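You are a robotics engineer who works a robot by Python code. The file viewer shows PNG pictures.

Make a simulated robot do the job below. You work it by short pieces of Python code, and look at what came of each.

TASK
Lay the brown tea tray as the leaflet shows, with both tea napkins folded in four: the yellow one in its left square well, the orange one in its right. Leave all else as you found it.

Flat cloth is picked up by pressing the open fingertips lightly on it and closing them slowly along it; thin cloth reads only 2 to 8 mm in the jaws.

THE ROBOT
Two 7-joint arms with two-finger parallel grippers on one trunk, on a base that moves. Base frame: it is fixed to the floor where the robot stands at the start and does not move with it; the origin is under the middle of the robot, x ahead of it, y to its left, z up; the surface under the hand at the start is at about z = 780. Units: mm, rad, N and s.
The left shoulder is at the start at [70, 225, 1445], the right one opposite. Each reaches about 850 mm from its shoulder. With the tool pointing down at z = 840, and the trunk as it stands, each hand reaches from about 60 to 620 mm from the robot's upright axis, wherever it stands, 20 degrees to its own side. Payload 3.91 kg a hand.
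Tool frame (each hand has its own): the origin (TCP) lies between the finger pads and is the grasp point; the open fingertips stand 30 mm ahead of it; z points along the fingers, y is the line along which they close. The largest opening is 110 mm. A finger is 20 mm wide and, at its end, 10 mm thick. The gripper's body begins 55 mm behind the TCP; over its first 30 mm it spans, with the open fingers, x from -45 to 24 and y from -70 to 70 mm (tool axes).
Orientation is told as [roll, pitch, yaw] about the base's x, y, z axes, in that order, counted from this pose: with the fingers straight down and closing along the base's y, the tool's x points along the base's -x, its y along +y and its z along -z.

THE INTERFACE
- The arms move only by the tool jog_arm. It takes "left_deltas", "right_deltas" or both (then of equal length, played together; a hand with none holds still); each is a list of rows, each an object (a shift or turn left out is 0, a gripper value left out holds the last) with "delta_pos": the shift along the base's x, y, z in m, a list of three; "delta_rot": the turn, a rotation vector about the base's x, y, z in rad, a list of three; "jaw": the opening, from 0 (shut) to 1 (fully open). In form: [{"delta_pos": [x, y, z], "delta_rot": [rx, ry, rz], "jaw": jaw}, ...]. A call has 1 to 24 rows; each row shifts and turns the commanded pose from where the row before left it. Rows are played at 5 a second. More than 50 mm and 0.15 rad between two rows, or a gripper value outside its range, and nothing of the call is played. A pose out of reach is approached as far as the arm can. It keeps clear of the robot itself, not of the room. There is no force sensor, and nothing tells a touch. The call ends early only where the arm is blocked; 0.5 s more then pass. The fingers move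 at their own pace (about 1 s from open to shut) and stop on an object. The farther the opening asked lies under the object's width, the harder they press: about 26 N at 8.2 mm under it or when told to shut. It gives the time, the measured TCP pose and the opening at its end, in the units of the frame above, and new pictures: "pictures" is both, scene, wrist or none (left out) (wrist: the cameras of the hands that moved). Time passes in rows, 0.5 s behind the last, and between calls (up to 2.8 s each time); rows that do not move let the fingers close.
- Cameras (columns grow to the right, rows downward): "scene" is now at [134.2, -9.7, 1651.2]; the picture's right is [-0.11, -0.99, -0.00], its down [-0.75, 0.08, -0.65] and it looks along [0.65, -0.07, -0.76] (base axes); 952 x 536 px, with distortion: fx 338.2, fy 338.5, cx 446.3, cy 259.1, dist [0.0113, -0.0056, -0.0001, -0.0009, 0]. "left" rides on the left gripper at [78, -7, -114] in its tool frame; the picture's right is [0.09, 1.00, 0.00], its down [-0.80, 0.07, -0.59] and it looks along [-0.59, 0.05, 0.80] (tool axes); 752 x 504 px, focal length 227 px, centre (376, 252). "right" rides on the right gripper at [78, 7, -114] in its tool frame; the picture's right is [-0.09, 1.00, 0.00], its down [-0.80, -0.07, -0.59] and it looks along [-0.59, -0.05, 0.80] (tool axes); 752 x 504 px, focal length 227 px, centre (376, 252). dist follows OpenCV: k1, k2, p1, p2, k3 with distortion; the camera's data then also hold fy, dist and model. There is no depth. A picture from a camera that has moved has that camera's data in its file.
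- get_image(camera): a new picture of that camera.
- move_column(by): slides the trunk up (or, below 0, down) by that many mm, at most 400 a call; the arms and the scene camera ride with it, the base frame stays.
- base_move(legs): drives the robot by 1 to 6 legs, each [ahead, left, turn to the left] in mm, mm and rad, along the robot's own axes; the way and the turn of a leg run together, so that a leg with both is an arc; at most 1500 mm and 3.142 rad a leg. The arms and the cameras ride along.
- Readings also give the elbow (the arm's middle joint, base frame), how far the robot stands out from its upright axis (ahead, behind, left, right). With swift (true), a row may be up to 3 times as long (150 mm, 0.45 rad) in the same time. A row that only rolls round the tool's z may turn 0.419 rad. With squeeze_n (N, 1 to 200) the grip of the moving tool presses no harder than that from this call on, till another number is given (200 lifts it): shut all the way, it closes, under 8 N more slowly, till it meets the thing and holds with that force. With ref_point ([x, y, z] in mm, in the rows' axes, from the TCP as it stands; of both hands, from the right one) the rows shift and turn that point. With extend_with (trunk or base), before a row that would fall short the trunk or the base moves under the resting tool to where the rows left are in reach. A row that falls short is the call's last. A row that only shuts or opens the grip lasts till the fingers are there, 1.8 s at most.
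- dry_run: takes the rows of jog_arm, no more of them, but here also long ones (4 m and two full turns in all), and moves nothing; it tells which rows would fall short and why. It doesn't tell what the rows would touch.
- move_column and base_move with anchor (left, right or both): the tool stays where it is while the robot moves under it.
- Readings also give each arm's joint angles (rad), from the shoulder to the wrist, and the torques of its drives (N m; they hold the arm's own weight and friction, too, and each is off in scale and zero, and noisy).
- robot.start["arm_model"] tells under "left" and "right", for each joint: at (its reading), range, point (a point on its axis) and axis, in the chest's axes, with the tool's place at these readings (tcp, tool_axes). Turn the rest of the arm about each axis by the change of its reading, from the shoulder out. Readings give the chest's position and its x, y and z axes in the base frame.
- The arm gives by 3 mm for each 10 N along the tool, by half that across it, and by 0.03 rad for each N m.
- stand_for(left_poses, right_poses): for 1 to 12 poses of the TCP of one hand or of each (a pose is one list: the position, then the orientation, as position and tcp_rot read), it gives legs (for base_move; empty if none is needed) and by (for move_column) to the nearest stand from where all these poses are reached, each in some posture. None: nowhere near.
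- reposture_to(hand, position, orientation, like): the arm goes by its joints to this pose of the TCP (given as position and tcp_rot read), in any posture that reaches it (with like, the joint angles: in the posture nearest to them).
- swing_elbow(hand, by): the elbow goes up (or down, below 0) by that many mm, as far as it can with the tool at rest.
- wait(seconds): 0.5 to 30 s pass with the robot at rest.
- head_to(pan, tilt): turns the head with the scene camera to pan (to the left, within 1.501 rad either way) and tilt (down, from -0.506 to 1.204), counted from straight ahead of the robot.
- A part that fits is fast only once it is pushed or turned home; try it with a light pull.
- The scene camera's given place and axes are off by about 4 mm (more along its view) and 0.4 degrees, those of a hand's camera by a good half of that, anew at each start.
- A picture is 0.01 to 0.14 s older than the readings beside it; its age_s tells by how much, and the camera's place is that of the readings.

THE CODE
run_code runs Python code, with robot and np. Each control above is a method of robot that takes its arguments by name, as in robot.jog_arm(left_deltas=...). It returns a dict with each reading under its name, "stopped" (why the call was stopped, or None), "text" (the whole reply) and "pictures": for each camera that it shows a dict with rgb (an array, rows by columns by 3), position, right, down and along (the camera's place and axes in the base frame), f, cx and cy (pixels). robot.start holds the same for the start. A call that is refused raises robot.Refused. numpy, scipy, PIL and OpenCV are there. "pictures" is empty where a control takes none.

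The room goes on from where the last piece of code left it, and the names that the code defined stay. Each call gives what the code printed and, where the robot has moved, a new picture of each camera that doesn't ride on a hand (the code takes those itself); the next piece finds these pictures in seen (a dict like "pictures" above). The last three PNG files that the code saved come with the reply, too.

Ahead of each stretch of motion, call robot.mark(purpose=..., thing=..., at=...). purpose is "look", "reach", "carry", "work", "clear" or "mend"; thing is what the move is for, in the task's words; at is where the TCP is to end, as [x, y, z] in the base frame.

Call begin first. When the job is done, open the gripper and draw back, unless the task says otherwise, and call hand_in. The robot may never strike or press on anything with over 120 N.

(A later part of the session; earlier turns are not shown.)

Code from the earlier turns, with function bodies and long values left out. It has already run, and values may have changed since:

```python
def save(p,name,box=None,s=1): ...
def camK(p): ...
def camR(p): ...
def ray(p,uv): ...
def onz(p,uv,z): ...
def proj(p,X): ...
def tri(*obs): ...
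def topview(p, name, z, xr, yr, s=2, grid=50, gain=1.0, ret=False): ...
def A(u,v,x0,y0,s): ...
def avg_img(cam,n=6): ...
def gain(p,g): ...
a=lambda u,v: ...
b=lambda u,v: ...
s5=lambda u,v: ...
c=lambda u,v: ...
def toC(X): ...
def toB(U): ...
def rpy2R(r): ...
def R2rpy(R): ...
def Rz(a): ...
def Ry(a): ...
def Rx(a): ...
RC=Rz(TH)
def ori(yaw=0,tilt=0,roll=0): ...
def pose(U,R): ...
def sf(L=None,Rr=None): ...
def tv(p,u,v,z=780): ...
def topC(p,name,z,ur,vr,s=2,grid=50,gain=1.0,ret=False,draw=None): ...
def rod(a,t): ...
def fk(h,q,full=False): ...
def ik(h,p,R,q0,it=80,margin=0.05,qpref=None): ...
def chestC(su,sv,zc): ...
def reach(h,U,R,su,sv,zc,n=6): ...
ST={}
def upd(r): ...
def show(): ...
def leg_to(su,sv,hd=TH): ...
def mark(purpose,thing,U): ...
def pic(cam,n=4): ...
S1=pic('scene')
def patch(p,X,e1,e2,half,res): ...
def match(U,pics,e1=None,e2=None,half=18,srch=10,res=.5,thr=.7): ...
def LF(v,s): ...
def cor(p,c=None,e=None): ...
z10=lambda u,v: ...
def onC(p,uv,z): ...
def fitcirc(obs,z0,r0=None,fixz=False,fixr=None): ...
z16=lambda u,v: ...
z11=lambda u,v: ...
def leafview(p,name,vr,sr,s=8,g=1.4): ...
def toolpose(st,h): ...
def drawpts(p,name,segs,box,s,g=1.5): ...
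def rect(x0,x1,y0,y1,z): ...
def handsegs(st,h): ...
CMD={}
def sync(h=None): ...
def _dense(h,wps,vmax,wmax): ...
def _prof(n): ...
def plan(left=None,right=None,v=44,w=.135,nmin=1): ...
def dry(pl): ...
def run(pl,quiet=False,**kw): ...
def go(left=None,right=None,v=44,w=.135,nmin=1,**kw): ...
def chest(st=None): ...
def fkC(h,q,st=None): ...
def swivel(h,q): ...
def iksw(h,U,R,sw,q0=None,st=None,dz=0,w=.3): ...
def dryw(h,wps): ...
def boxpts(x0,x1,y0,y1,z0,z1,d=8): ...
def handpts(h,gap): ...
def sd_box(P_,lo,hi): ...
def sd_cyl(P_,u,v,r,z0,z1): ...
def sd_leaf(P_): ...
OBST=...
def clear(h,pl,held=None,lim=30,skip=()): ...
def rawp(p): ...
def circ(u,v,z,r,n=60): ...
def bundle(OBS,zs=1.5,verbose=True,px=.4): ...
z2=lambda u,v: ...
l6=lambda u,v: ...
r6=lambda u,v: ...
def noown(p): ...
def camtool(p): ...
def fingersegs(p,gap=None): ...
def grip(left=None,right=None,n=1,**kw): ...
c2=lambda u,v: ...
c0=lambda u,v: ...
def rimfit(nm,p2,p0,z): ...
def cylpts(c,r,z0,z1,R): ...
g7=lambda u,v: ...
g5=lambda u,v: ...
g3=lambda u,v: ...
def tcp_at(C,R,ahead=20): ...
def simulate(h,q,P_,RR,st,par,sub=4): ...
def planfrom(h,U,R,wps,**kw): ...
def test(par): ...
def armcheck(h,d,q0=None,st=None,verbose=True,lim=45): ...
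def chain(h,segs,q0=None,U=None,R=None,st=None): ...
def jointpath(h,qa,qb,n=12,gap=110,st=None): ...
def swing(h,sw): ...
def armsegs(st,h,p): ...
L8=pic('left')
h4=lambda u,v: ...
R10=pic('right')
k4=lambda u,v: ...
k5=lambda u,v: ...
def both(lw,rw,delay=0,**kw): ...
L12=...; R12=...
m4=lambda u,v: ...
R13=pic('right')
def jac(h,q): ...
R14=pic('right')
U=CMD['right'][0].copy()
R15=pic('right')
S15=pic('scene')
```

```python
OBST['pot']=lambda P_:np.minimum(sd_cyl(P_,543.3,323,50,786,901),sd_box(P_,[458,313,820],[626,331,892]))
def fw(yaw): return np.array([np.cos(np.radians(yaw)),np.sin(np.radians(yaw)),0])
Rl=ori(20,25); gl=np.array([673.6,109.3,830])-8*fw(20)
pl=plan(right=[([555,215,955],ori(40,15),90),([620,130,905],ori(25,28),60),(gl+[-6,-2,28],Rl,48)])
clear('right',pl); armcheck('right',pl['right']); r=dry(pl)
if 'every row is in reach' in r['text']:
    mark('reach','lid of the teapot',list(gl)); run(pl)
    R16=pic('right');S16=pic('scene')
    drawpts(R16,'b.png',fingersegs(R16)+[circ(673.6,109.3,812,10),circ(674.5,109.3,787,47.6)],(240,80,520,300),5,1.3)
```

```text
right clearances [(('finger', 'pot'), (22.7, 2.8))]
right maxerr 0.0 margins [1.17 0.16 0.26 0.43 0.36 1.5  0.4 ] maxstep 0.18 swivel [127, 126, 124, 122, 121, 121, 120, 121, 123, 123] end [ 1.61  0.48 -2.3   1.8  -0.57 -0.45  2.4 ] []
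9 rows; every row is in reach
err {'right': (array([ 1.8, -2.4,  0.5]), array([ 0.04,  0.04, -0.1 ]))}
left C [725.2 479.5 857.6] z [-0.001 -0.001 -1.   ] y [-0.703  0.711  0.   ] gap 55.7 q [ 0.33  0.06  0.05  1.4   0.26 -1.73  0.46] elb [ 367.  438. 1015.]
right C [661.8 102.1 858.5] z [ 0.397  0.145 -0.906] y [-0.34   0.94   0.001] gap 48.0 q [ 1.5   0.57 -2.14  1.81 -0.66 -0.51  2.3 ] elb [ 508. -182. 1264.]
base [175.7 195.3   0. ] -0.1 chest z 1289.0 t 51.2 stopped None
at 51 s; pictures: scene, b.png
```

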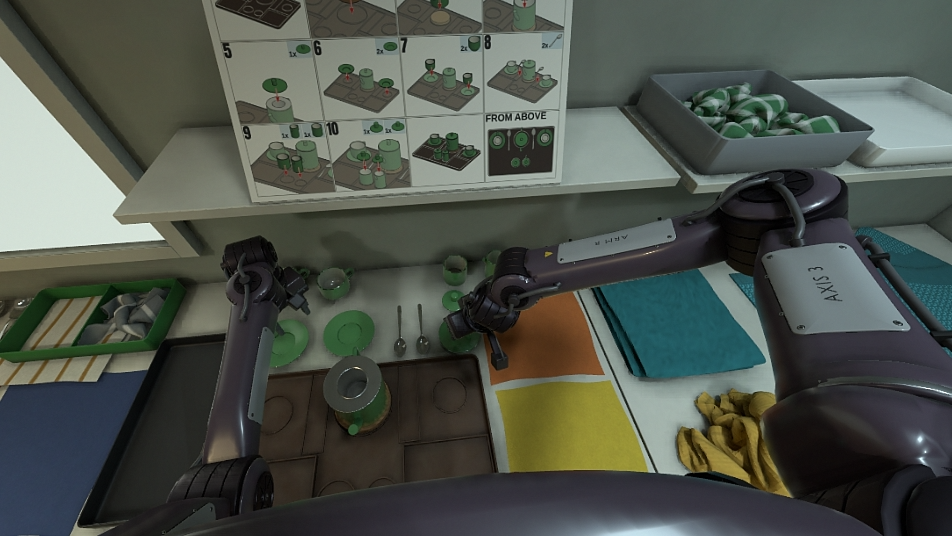

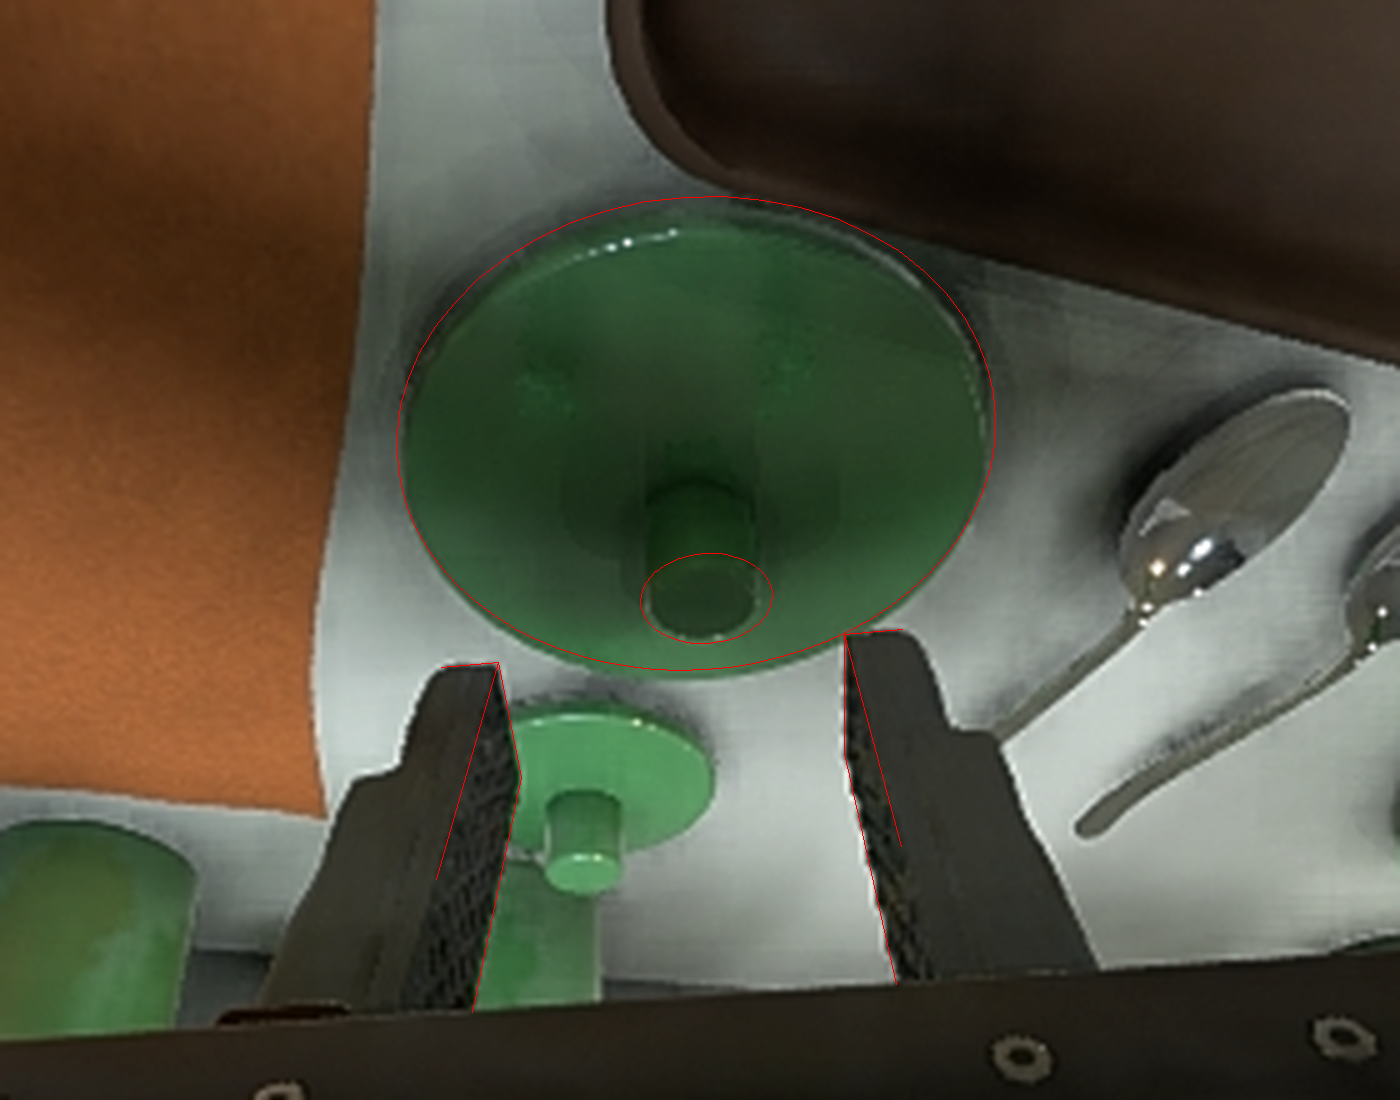

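```python
n5=lambda u,v:A(u,v,240,80,5)
X,e=tri((cor(R16),n5(703,600)),(cor(L8),z2(247,181)),(cor(S1),c2(964,416))); print('knob top',toC(X),e); kt=toC(X)
X,e=tri((cor(R16),n5(585,873)),(cor(L8),h4(122,478)),(cor(S1),c2(942,263))); print('sugar knob top',toC(X),e); ks=toC(X)
def zat(p,uv,c,r):
    "height at which the ray meets an upright cylinder (near side)"
    zs=np.arange(770,900,.1); d=np.array([np.hypot(*(onC(p,uv,z)[:2]-c)) for z in zs]); i=np.where(d<=r)[0]; return zs[i[-1]] if len(i) else None
k2=onC(R16,n5(703,600),kt[2]); print(k2)
print('knob base z',zat(R16,n5(700,479),k2[:2],8.7),'sugar knob base',zat(R16,n5(582,790),onC(R16,n5(585,873),ks[2])[:2],8.7))
le=[n5(*x) for x in [(405,440),(430,545),(500,625),(590,668),(690,682),(800,660),(900,603),(970,510),(988,430),(950,320),(860,245),(700,230),(600,250),(480,310)]]
for z in [786,788,790,792]: print(z,fitcirc([(R16,le)],z,fixz=True))
print(toC(camtool(R16)[0]),CMD['right'][0])
```

```text
knob top [676.28478662 109.99153327 807.3       ] [array([ 0.2, -2.1]), array([-0.8,  1.8]), array([-0.5, -0.2])]
sugar knob top [767.42849972 109.51870991 807.7       ] [array([ 0.3, -1.4]), array([-1.2,  0.5]), array([-0.3, -0.5])]
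[678.56180137 110.46619281 807.3       ]
knob base z 790.0000000000045 sugar knob base 791.0000000000048
786 (array([678.5, 110.7, 786. ,  47.3]), 0.69)
788 (array([676.7, 110.1, 788. ,  46.7]), 0.68)
790 (array([674.9, 109.4, 790. ,  46. ]), 0.67)
792 (array([673.1, 108.8, 792. ,  45.4]), 0.66)
[663.09280254  99.74792614 859.19397654] [660.08245903 104.56383885 858.        ]
at 51 s; pictures: none, as the robot has not moved
```

```python
U=CMD['right'][0].copy(); gl=U+[7.2,7.6,-32.3]
mark('reach','lid of the teapot',list(gl))
go(right=[(U+[5,6,-12],None,42),(gl,None,36)],v=12)
grip(right=0,squeeze_n=20)
R17=pic('right'); drawpts(R17,'a.png',fingersegs(R17),(240,80,520,300),5,1.3); print(toC(camtool(R17)[0]))
hL=cylpts(8*fw(20)[:2],47,780-826.5,790-826.5,Rl)
Rl2=ori(55,25); pl_=np.array([543.3,323,901+46.5-5])-8*fw(55)
pl=plan(right=[(gl+[-3,0,30],Rl),([610,170,945],ori(35,25)),([548,300,980],ori(52,25)),(pl_+[0,0,25],Rl2)])
clear('right',pl,hL); armcheck('right',pl['right']); r=dry(pl)
```

```text
err {'right': (array([ 0.8, -1. ,  0.6]), array([ 0.02,  0.39, -0.11]))}
left C [725.3 480.  857.1] z [-0.001 -0.001 -1.   ] y [-0.703  0.711  0.   ] gap 55.7 q [ 0.33  0.06  0.05  1.4   0.26 -1.73  0.46] elb [ 367.  438. 1015.]
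right C [668.1 111.2 826.3] z [ 0.391  0.144 -0.909] y [-0.34   0.94   0.003] gap 36.0 q [ 1.42  0.5  -2.14  1.7  -0.6  -0.5   2.26] elb [ 512. -159. 1238.]
base [175.7 195.3   0. ] -0.1 chest z 1289.0 t 53.1 stopped None
gaps 55.7 16.9 None
[668.88049062 110.93397755 826.34735775]
right clearances [(('held', 'counter'), (-0.8, 0.0)), (('held', 'trayrim'), (-0.1, 1.2)), (('held', 'tray'), (3.6, 0.3)), (('finger', 'counter'), (14.3, 0.0)), (('held', 'pot'), (20.0, 10.0))]
right maxerr 0.0 margins [1.3  0.49 0.42 0.47 0.5  1.5  0.59] maxstep 0.11 swivel [114, 114, 113, 112, 112, 111, 111, 111, 111, 111, 110] end [ 1.64  0.09 -1.9   1.92 -0.94 -0.36  2.36] []
10 rows; every row is in reach
at 55 s; pictures: scene, a.png
```

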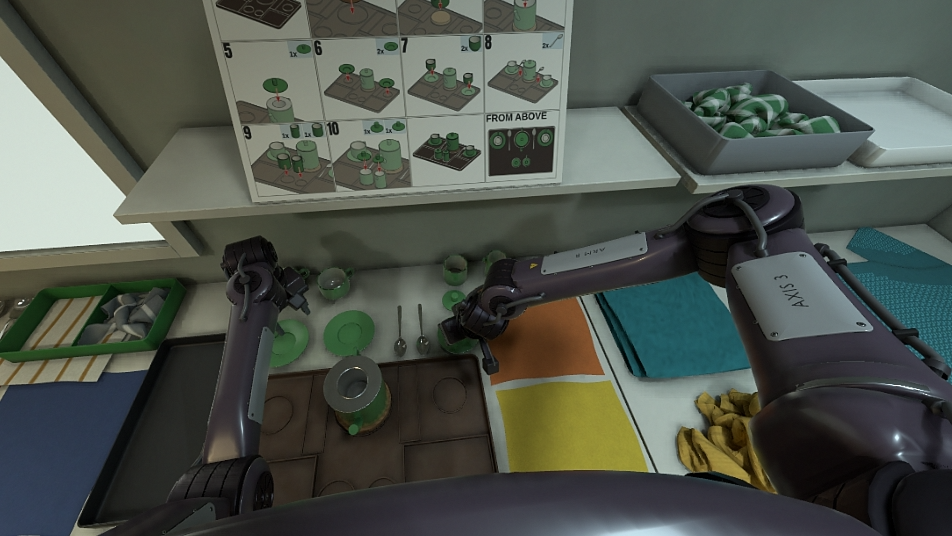

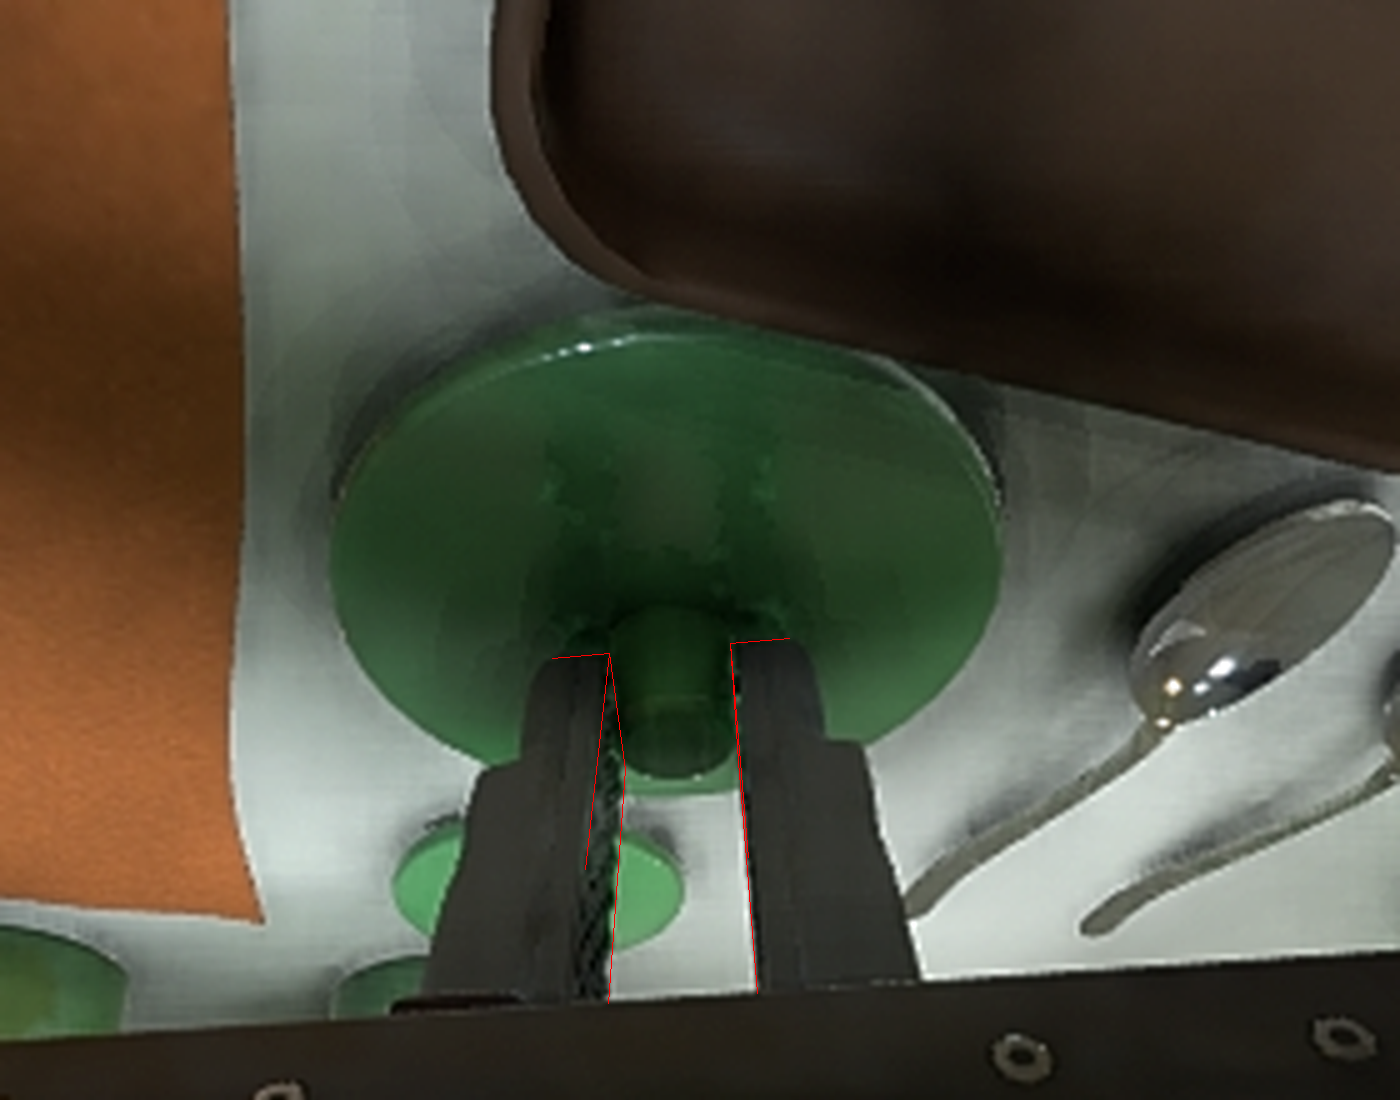

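```python
pl=plan(right=[(gl+[1.5,0,35],Rl),([620,165,945],ori(35,25)),([550,295,982],ori(52,25)),(pl_+[0,0,25],Rl2)])
clear('right',pl,hL); r=dry(pl)
if 'every row is in reach' in r['text']:
    mark('carry','lid onto the teapot',list(pl_)); run(pl)
    R18=pic('right');S18=pic('scene')
    drawpts(R18,'a.png',fingersegs(R18)+[circ(543.3,323,901,50)],(240,80,520,300),5,1.3); print(toC(camtool(R18)[0]))
    drawpts(S18,'b.png',[],(300,330,430,450),8,1.8)
```

```text
right clearances [(('held', 'counter'), (-0.8, 0.0)), (('held', 'trayrim'), (1.8, 0.0)), (('held', 'tray'), (3.8, 0.0)), (('finger', 'counter'), (14.3, 0.0)), (('held', 'pot'), (20.0, 10.0))]
10 rows; every row is in reach
err {'right': (array([ 0.8, -2. ,  0.5]), array([-0.15,  0.42,  0.  ]))}
left C [723.9 479.3 855.7] z [-0.001 -0.001 -1.   ] y [-0.703  0.711  0.   ] gap 55.7 q [ 0.33  0.06  0.05  1.39  0.26 -1.73  0.46] elb [ 367.  438. 1010.]
right C [539.6 314.5 968. ] z [ 0.236  0.344 -0.909] y [-0.819  0.574  0.005] gap 16.9 q [ 1.65  0.09 -1.9   1.93 -0.94 -0.36  2.37] elb [ 547.  -36. 1310.]
base [175.7 195.3   0. ] -0.1 chest z 1290.2 t 57.6 stopped None
[540.04765387 314.33871728 969.24675611]
at 58 s; pictures: scene, a.png, b.png
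```

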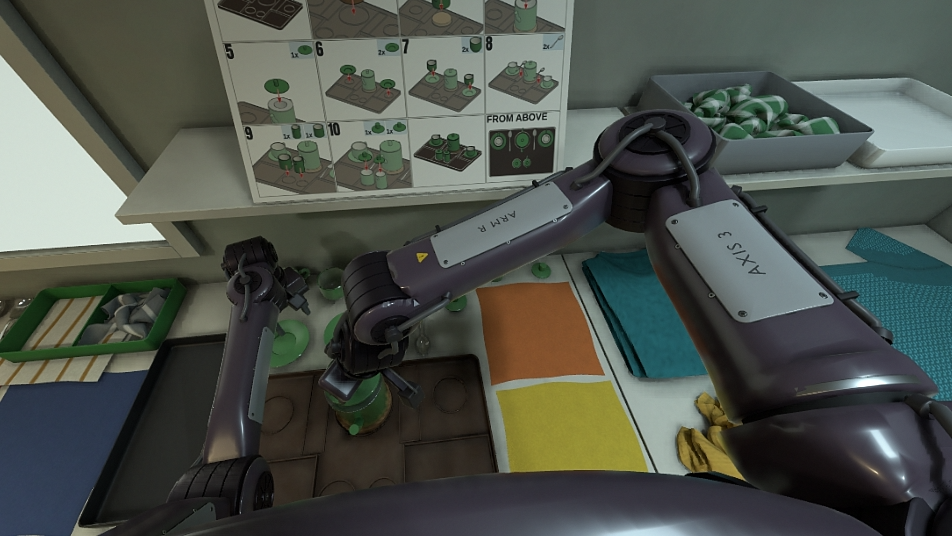

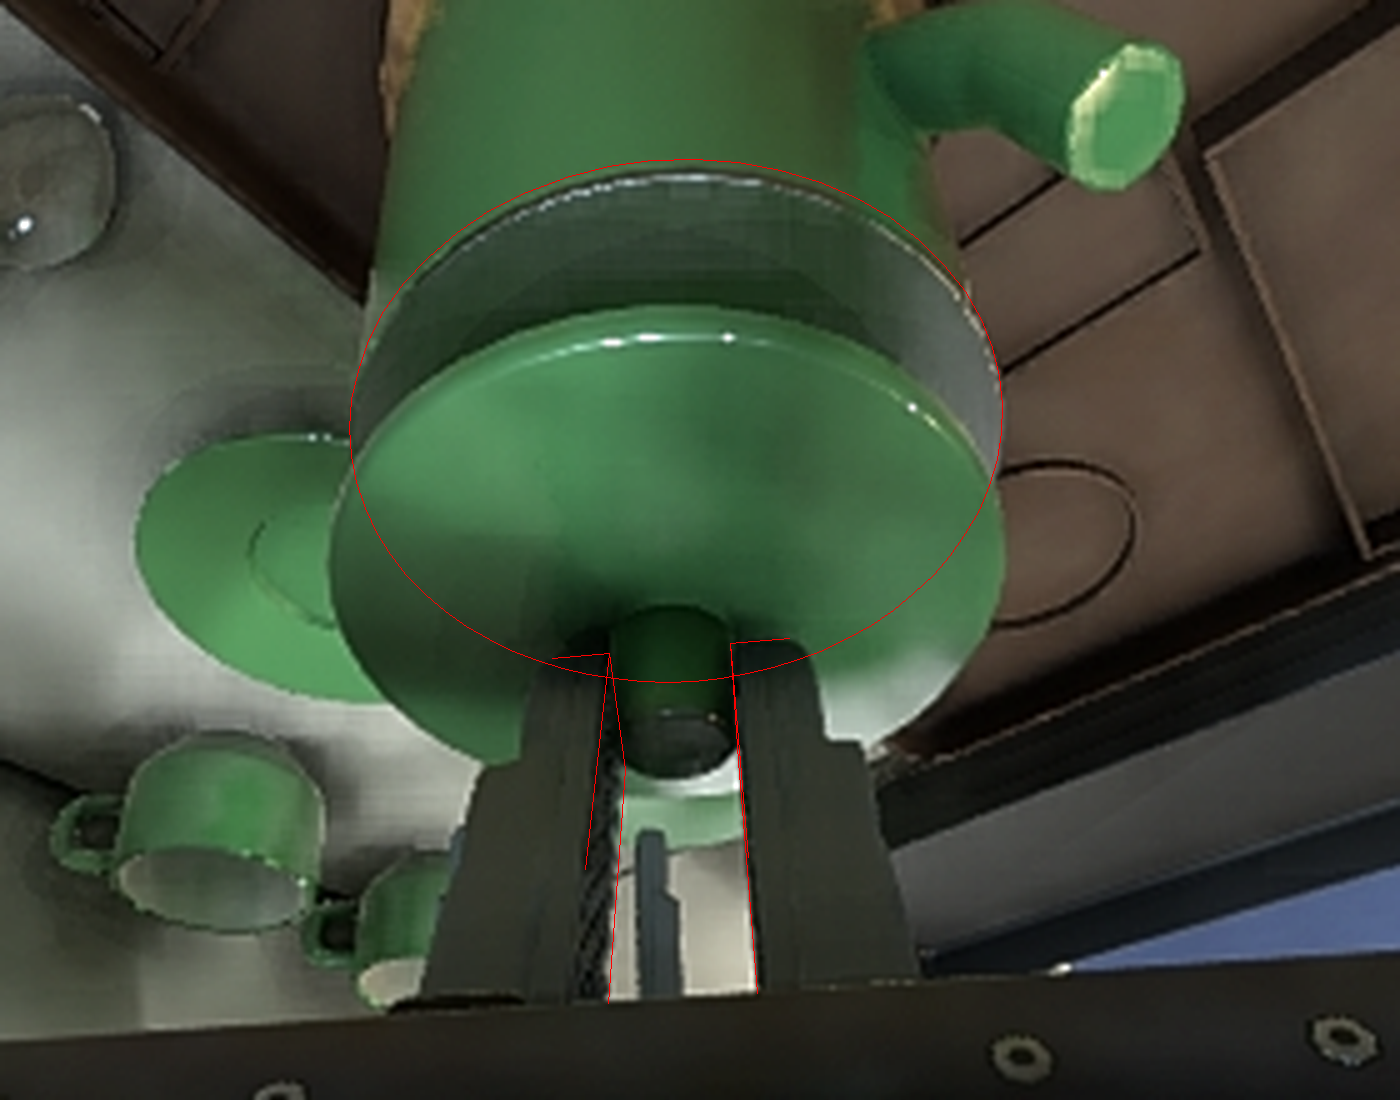

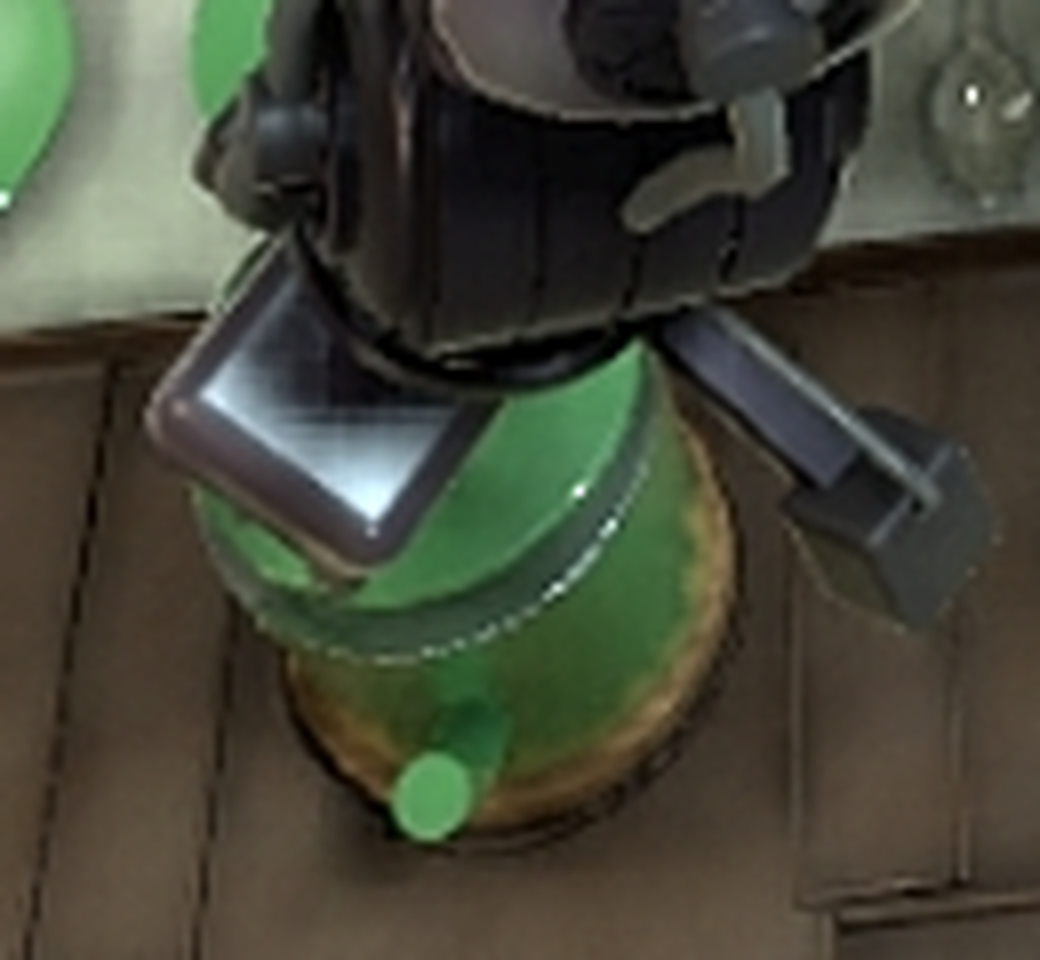

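```python
fe=[n5(*x) for x in [(352,430),(375,345),(440,265),(530,208),(620,181),(700,175),(790,190),(880,230),(950,290),(992,365),(1001,420)]]
lt=[n5(*x) for x in [(330,570),(345,630),(400,708),(470,758),(690,796),(920,732),(975,660),(1005,565),(985,490),(912,407),(728,337),(612,342),(480,385)]]
lb=[n5(*x) for x in [(355,460),(420,385),(520,330),(600,310),(690,304),(780,318),(880,360),(960,425)]]
print('flange',fitcirc([(R18,fe)],901,fixr=50),fitcirc([(R18,fe)],902.5,fixz=True))
for z in [927,929,931]: print(z,fitcirc([(R18,lt)],z,fixz=True),fitcirc([(R18,lb)],z-4,fixz=True))
kk=n5(680,745); 
for z in [949,951,953]: print(z,onC(R18,kk,z).round(1))
print(onC(R17,kk,807.5))
```

```text
flange (array([544.4, 324.2, 901.8,  50. ]), 0.1) (array([543.9, 323.7, 902.5,  49.7]), 0.1)
927 (array([546.7, 324.4, 927. ,  48.4]), 0.92) (array([546.6, 322.8, 923. ,  48.3]), 0.13)
929 (array([545.3, 322.6, 929. ,  47.6]), 0.9) (array([545.2, 321. , 925. ,  47.5]), 0.13)
931 (array([543.9, 320.8, 931. ,  46.7]), 0.88) (array([543.8, 319.3, 927. ,  46.7]), 0.13)
949 [546.3 324.  949. ]
951 [544.5 321.7 951. ]
953 [542.7 319.5 953. ]
[677.66672556 114.62739279 807.5       ]
at 58 s; pictures: none, as the robot has not moved
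```

```python
U=CMD['right'][0].copy()
mark('carry','lid onto the teapot',list(U+[-.7,2,-23.3]))
go(right=[(U+[-.7,2,-12],),(U+[-.7,2,-23.3],)],v=7)
R19=pic('right'); drawpts(R19,'a.png',fingersegs(R19),(240,80,520,300),5,1.3); print(toC(camtool(R19)[0]),ST['right_joint torques'],R18['st']['right_joint torques'])
```

```text
err {'right': (array([ 1.6, -0.7,  1.5]), array([-0.15,  0.42,  0.  ]))}
left C [723.9 479.5 855.8] z [-0.001 -0.001 -1.   ] y [-0.703  0.711  0.   ] gap 55.7 q [ 0.33  0.06  0.05  1.39  0.26 -1.72  0.46] elb [ 363.  440. 1016.]
right C [539.6 317.8 945.7] z [ 0.236  0.344 -0.909] y [-0.819  0.574  0.005] gap 16.9 q [ 1.61  0.06 -1.95  1.89 -0.89 -0.39  2.34] elb [ 549.  -33. 1294.]
base [175.7 195.3   0. ] -0.1 chest z 1291.4 t 59.1 stopped None
[539.48175326 316.01303689 946.1398445 ] [14.36, 0.76, 8.96, 0.86, 0.64, -0.47, -0.26] [14.48, 1.54, 8.36, 0.05, 0.56, -0.5, -0.28]
at 59 s; pictures: scene, a.png
```

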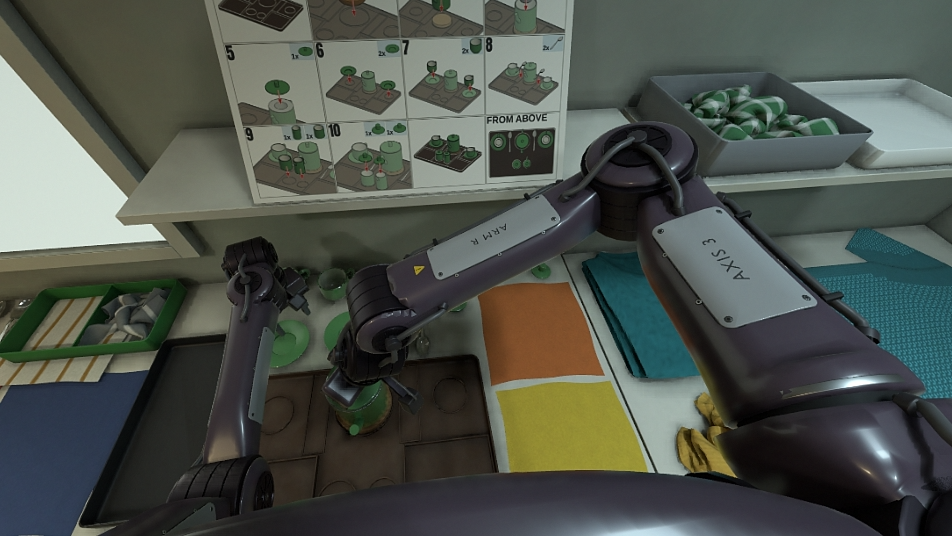

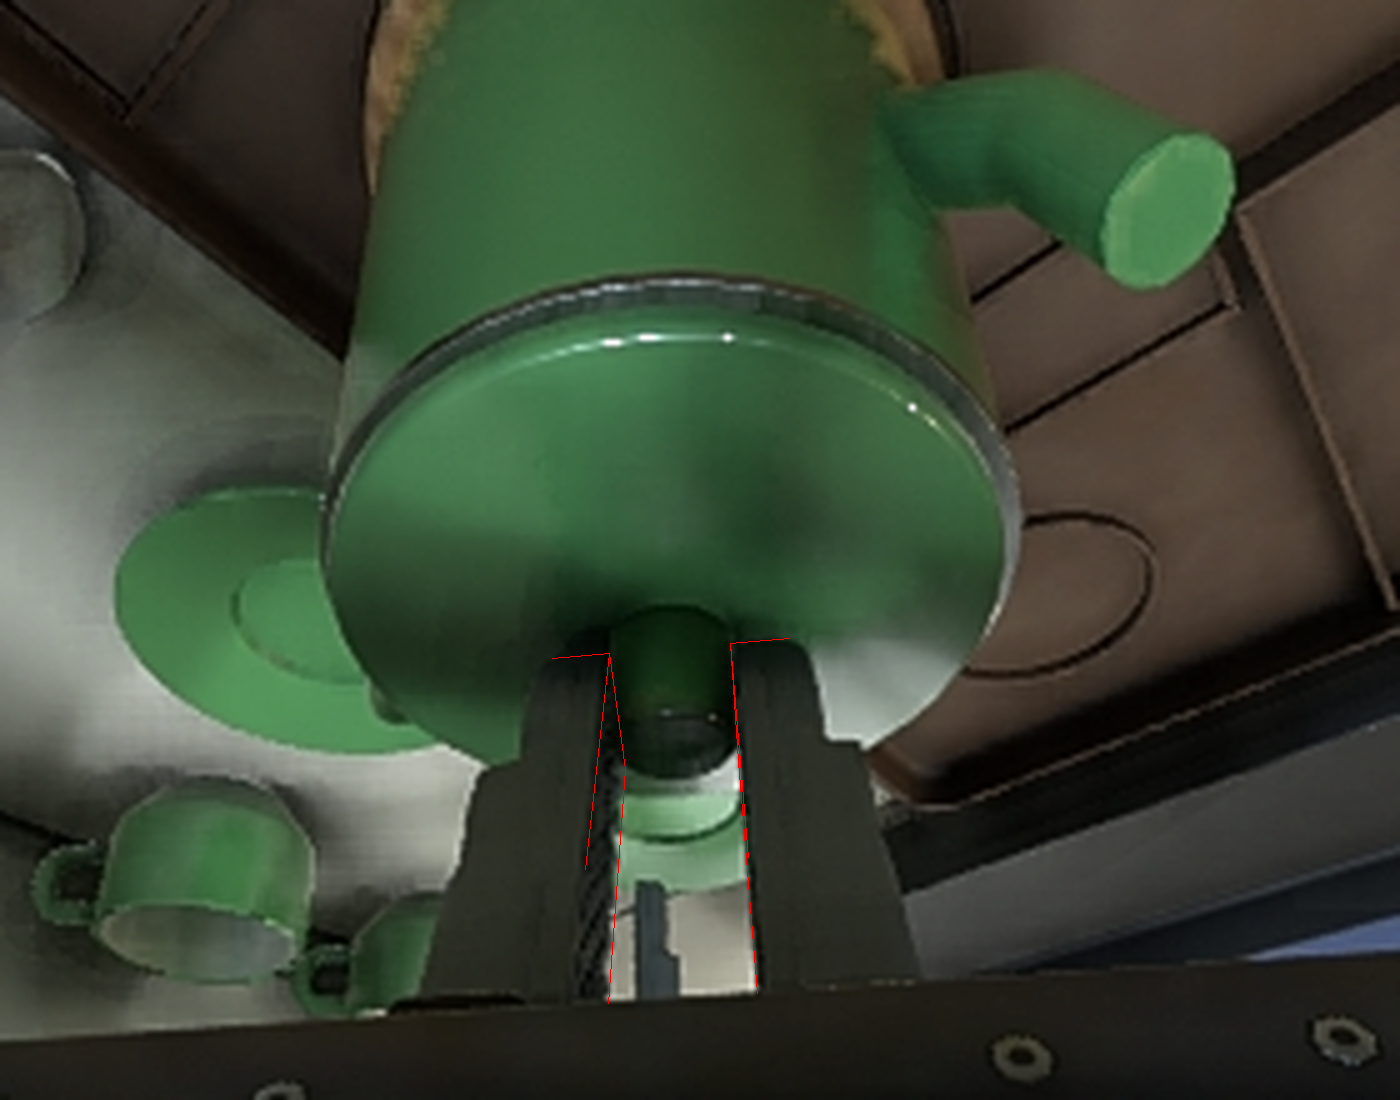

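```python
mark('clear','lid of the teapot',[570,-30,950])
grip(right=42)
OBST['pot']=lambda P_:np.minimum(np.minimum(sd_cyl(P_,543.5,323.5,50,786,908),sd_cyl(P_,543.5,323.5,9,786,928)),sd_box(P_,[458,313,820],[626,331,892]))
U=CMD['right'][0].copy()
for W,Rw in [([580,-30,940],ori(10,35)),([560,-40,900],ori(10,30))]:
    pl=plan(right=[(U+[-3,-5,28],),([545,200,985],ori(40,28)),(W,Rw,36)])
    clear('right',pl); Q,E,_=armcheck('right',pl['right']); q=Q[-1]
    for sw in [100,80,60,40,20,10]:
        q,e=iksw('right',W,Rw,sw,q0=q); print('  ',sw,q.round(2),round(e,1),round(swivel('right',q)),fkC('right',q)[2][3].round())
```

```text
gaps 55.7 42.0 None
right clearances [(('finger', 'pot'), (4.8, 0.0))]
right maxerr 0.0 margins [1.24 0.46 0.24 0.12 0.5  1.27 0.47] maxstep 0.17 swivel [111, 111, 111, 111, 111, 110, 110, 108, 107, 105, 105, 105] end [ 1.69  1.32 -2.32  2.33 -0.44 -0.73  1.95] []
   100 [ 1.38  1.37 -1.99  2.33 -0.49 -0.74  1.9 ] 0.0 100 [ 322. -317. 1270.]
   80 [-0.01  1.26 -0.5   2.32 -0.67 -0.8   1.69] 0.0 80 [ 263. -310. 1190.]
   60 [-0.3   0.94 -0.11  2.31 -0.83 -0.88  1.47] 0.0 60 [ 213. -268. 1116.]
   40 [-0.36  0.61  0.07  2.3  -0.97 -0.97  1.24] 0.0 40 [ 178. -200. 1056.]
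   20 [-0.37  0.28  0.21  2.3  -1.07 -1.07  0.98] 0.0 20 [ 160. -114. 1017.]
   10 [-0.37  0.11  0.27  2.29 -1.09 -1.13  0.83] 0.0 10 [ 158.  -67. 1007.]
right clearances [(('finger', 'pot'), (4.8, 0.0))]
right maxerr 0.0 margins [1.24 0.46 0.21 0.14 0.5  1.29 0.47] maxstep 0.15 swivel [111, 111, 111, 111, 111, 110, 110, 109, 108, 107, 107, 108, 108] end [ 1.6   1.28 -2.35  2.27 -0.4  -0.71  1.92] []
   100 [ 1.12  1.36 -1.82  2.27 -0.47 -0.73  1.83] 0.0 100 [ 317. -317. 1252.]
   80 [-0.11  1.22 -0.49  2.26 -0.65 -0.79  1.61] 0.0 80 [ 252. -306. 1180.]
   60 [-0.37  0.91 -0.11  2.25 -0.8  -0.87  1.39] 0.0 60 [ 197. -263. 1112.]
   40 [-0.44  0.58  0.07  2.24 -0.92 -0.97  1.14] 0.0 40 [ 159. -194. 1058.]
   20 [-0.45  0.26  0.21  2.24 -0.98 -1.07  0.86] 0.0 20 [ 140. -107. 1023.]
   10 [-0.44  0.09  0.27  2.24 -0.98 -1.13  0.69] 0.0 10 [ 137.  -60. 1014.]
at 60 s; pictures: scene
```

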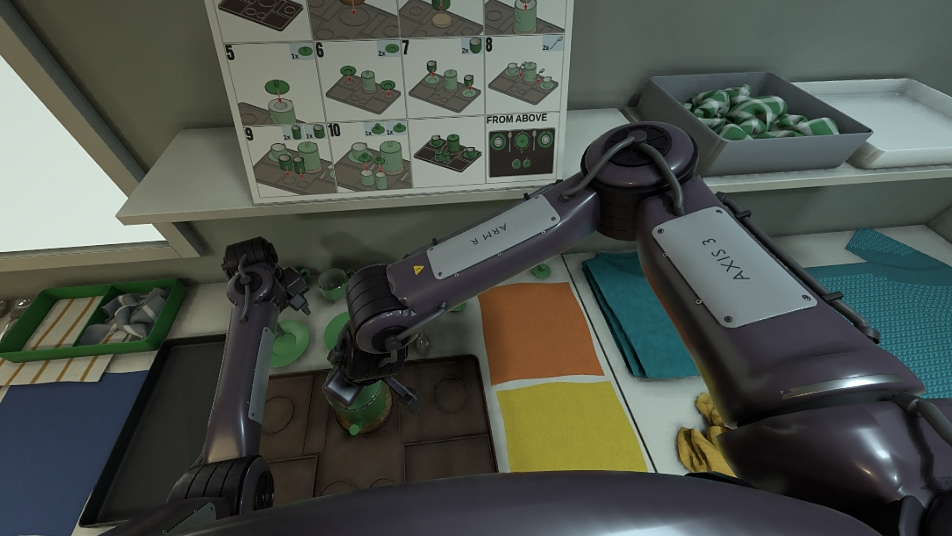

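```python
W,Rw=[665,0,905],ori(20,33)
pl=plan(right=[(U+[-3,-5,28],),([565,200,980],ori(40,28)),(W,Rw,36)])
clear('right',pl); Q,E,_=armcheck('right',pl['right']); q=Q[-1]
for sw in [100,80,60,40,20]:
    q,e=iksw('right',W,Rw,sw,q0=q); print('  ',sw,q.round(2),round(e,1),round(swivel('right',q)),fkC('right',q)[2][3].round())
r=dry(pl)
if 'every row is in reach' in r['text']:
    mark('clear','lid of the teapot',W); run(pl); swing('right',20)
    S20=pic('scene'); drawpts(S20,'b.png',[],(300,330,430,450),8,1.8)
```

```text
right clearances [(('finger', 'pot'), (4.8, 0.0))]
right maxerr 0.0 margins [1.25 0.46 0.33 0.29 0.52 1.47 0.54] maxstep 0.14 swivel [111, 111, 111, 111, 111, 111, 110, 110, 110, 111, 112, 113] end [ 1.61  1.   -2.23  1.99 -0.43 -0.49  1.94] []
   100 [ 1.25  1.09 -1.79  1.98 -0.56 -0.54  1.8 ] 0.0 100 [ 393. -285. 1239.]
   80 [ 0.59  1.06 -1.01  1.97 -0.74 -0.64  1.57] 0.0 80 [ 346. -280. 1163.]
   60 [ 0.2   0.85 -0.49  1.95 -0.89 -0.76  1.35] 0.0 60 [ 305. -246. 1094.]
   40 [ 0.03  0.57 -0.18  1.94 -1.   -0.9   1.11] 0.0 40 [ 273. -187. 1038.]
   20 [-0.05  0.28  0.04  1.93 -1.05 -1.05  0.83] 0.0 20 [ 253. -111. 1003.]
11 rows; every row is in reach
err {'right': (array([ 1.3, -1.8,  0.3]), array([ 0.12,  0.22, -0.23]))}
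left C [724.9 478.8 857. ] z [-0.001 -0.001 -1.   ] y [-0.703  0.711  0.   ] gap 55.7 q [ 0.33  0.06  0.05  1.39  0.26 -1.73  0.46] elb [ 367.  436. 1013.]
right C [666.3  -1.8 905.3] z [ 0.509  0.186 -0.84 ] y [-0.338  0.941  0.003] gap 35.8 q [ 1.53  1.04 -2.12  2.01 -0.48 -0.51  1.91] elb [ 412. -279. 1274.]
base [175.7 195.3   0. ] -0.1 chest z 1289.7 t 63.5 stopped None
swing -272 None swivel 34 err [ 1.3 -1.3  0.5]
left C [724.8 479.1 856.9] z [-0.001 -0.001 -1.   ] y [-0.703  0.711  0.   ] gap 55.7 q [ 0.33  0.06  0.05  1.39  0.26 -1.72  0.46] elb [ 367.  436. 1013.]
right C [666.3  -1.3 905.5] z [ 0.51   0.187 -0.84 ] y [-0.339  0.941  0.003] gap 35.8 q [-0.    0.48 -0.1   1.95 -1.05 -0.96  1.05] elb [ 266. -164. 1025.]
base [175.7 195.3   0. ] -0.1 chest z 1290.5 t 66.5 stopped None
at 67 s; pictures: scene, b.png
```

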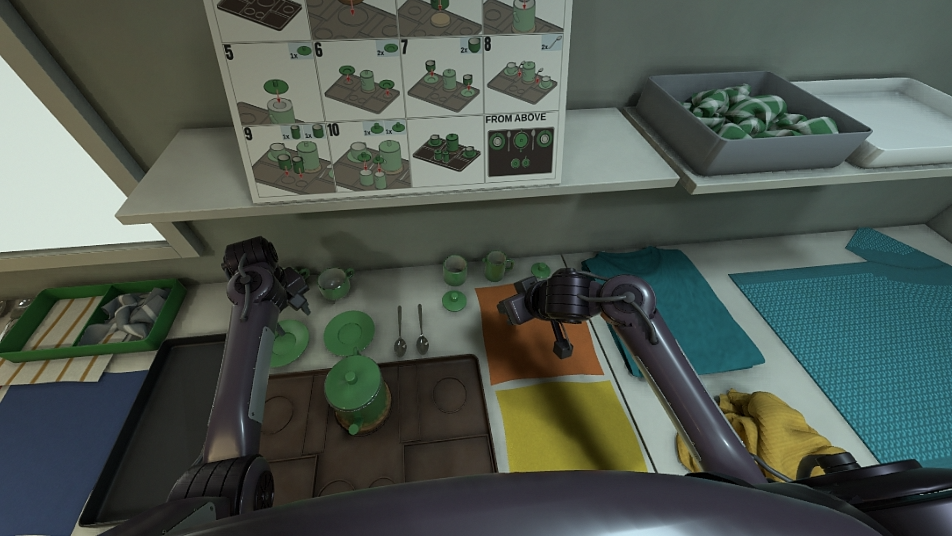

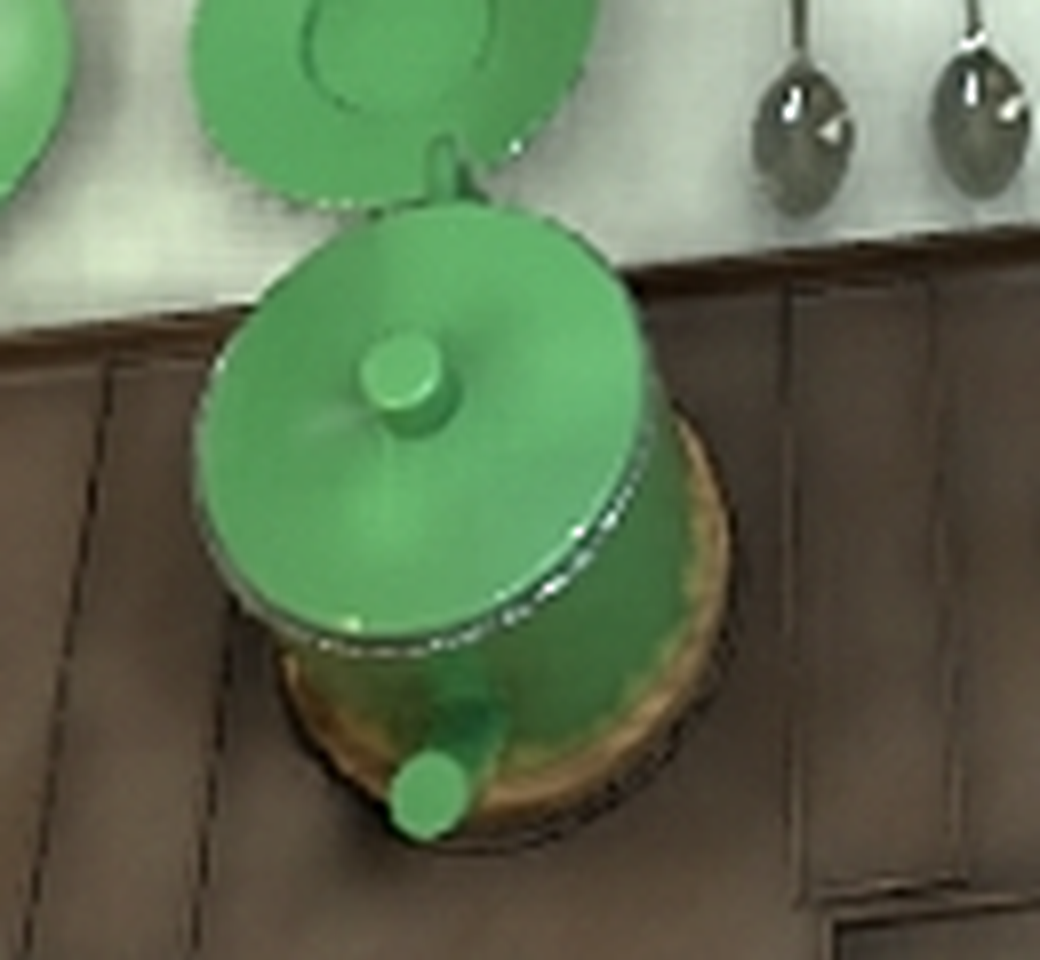

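```python
L20=pic('left'); drawpts(L20,'a.png',[],(350,120,505,270),8.5,1.4); print(toC(camtool(L20)[0]),toC(camtool(L12)[0]),CMD['left'][0])
R20=pic('right'); save(gain(R20,1.3),'b.png',None,2)
```

```text
[723.6691167  479.94706347 855.82754359] [724.88791565 482.05229434 856.3816069 ] [724.28427125 479.71572875 858.        ]
at 67 s; pictures: a.png, b.png
```

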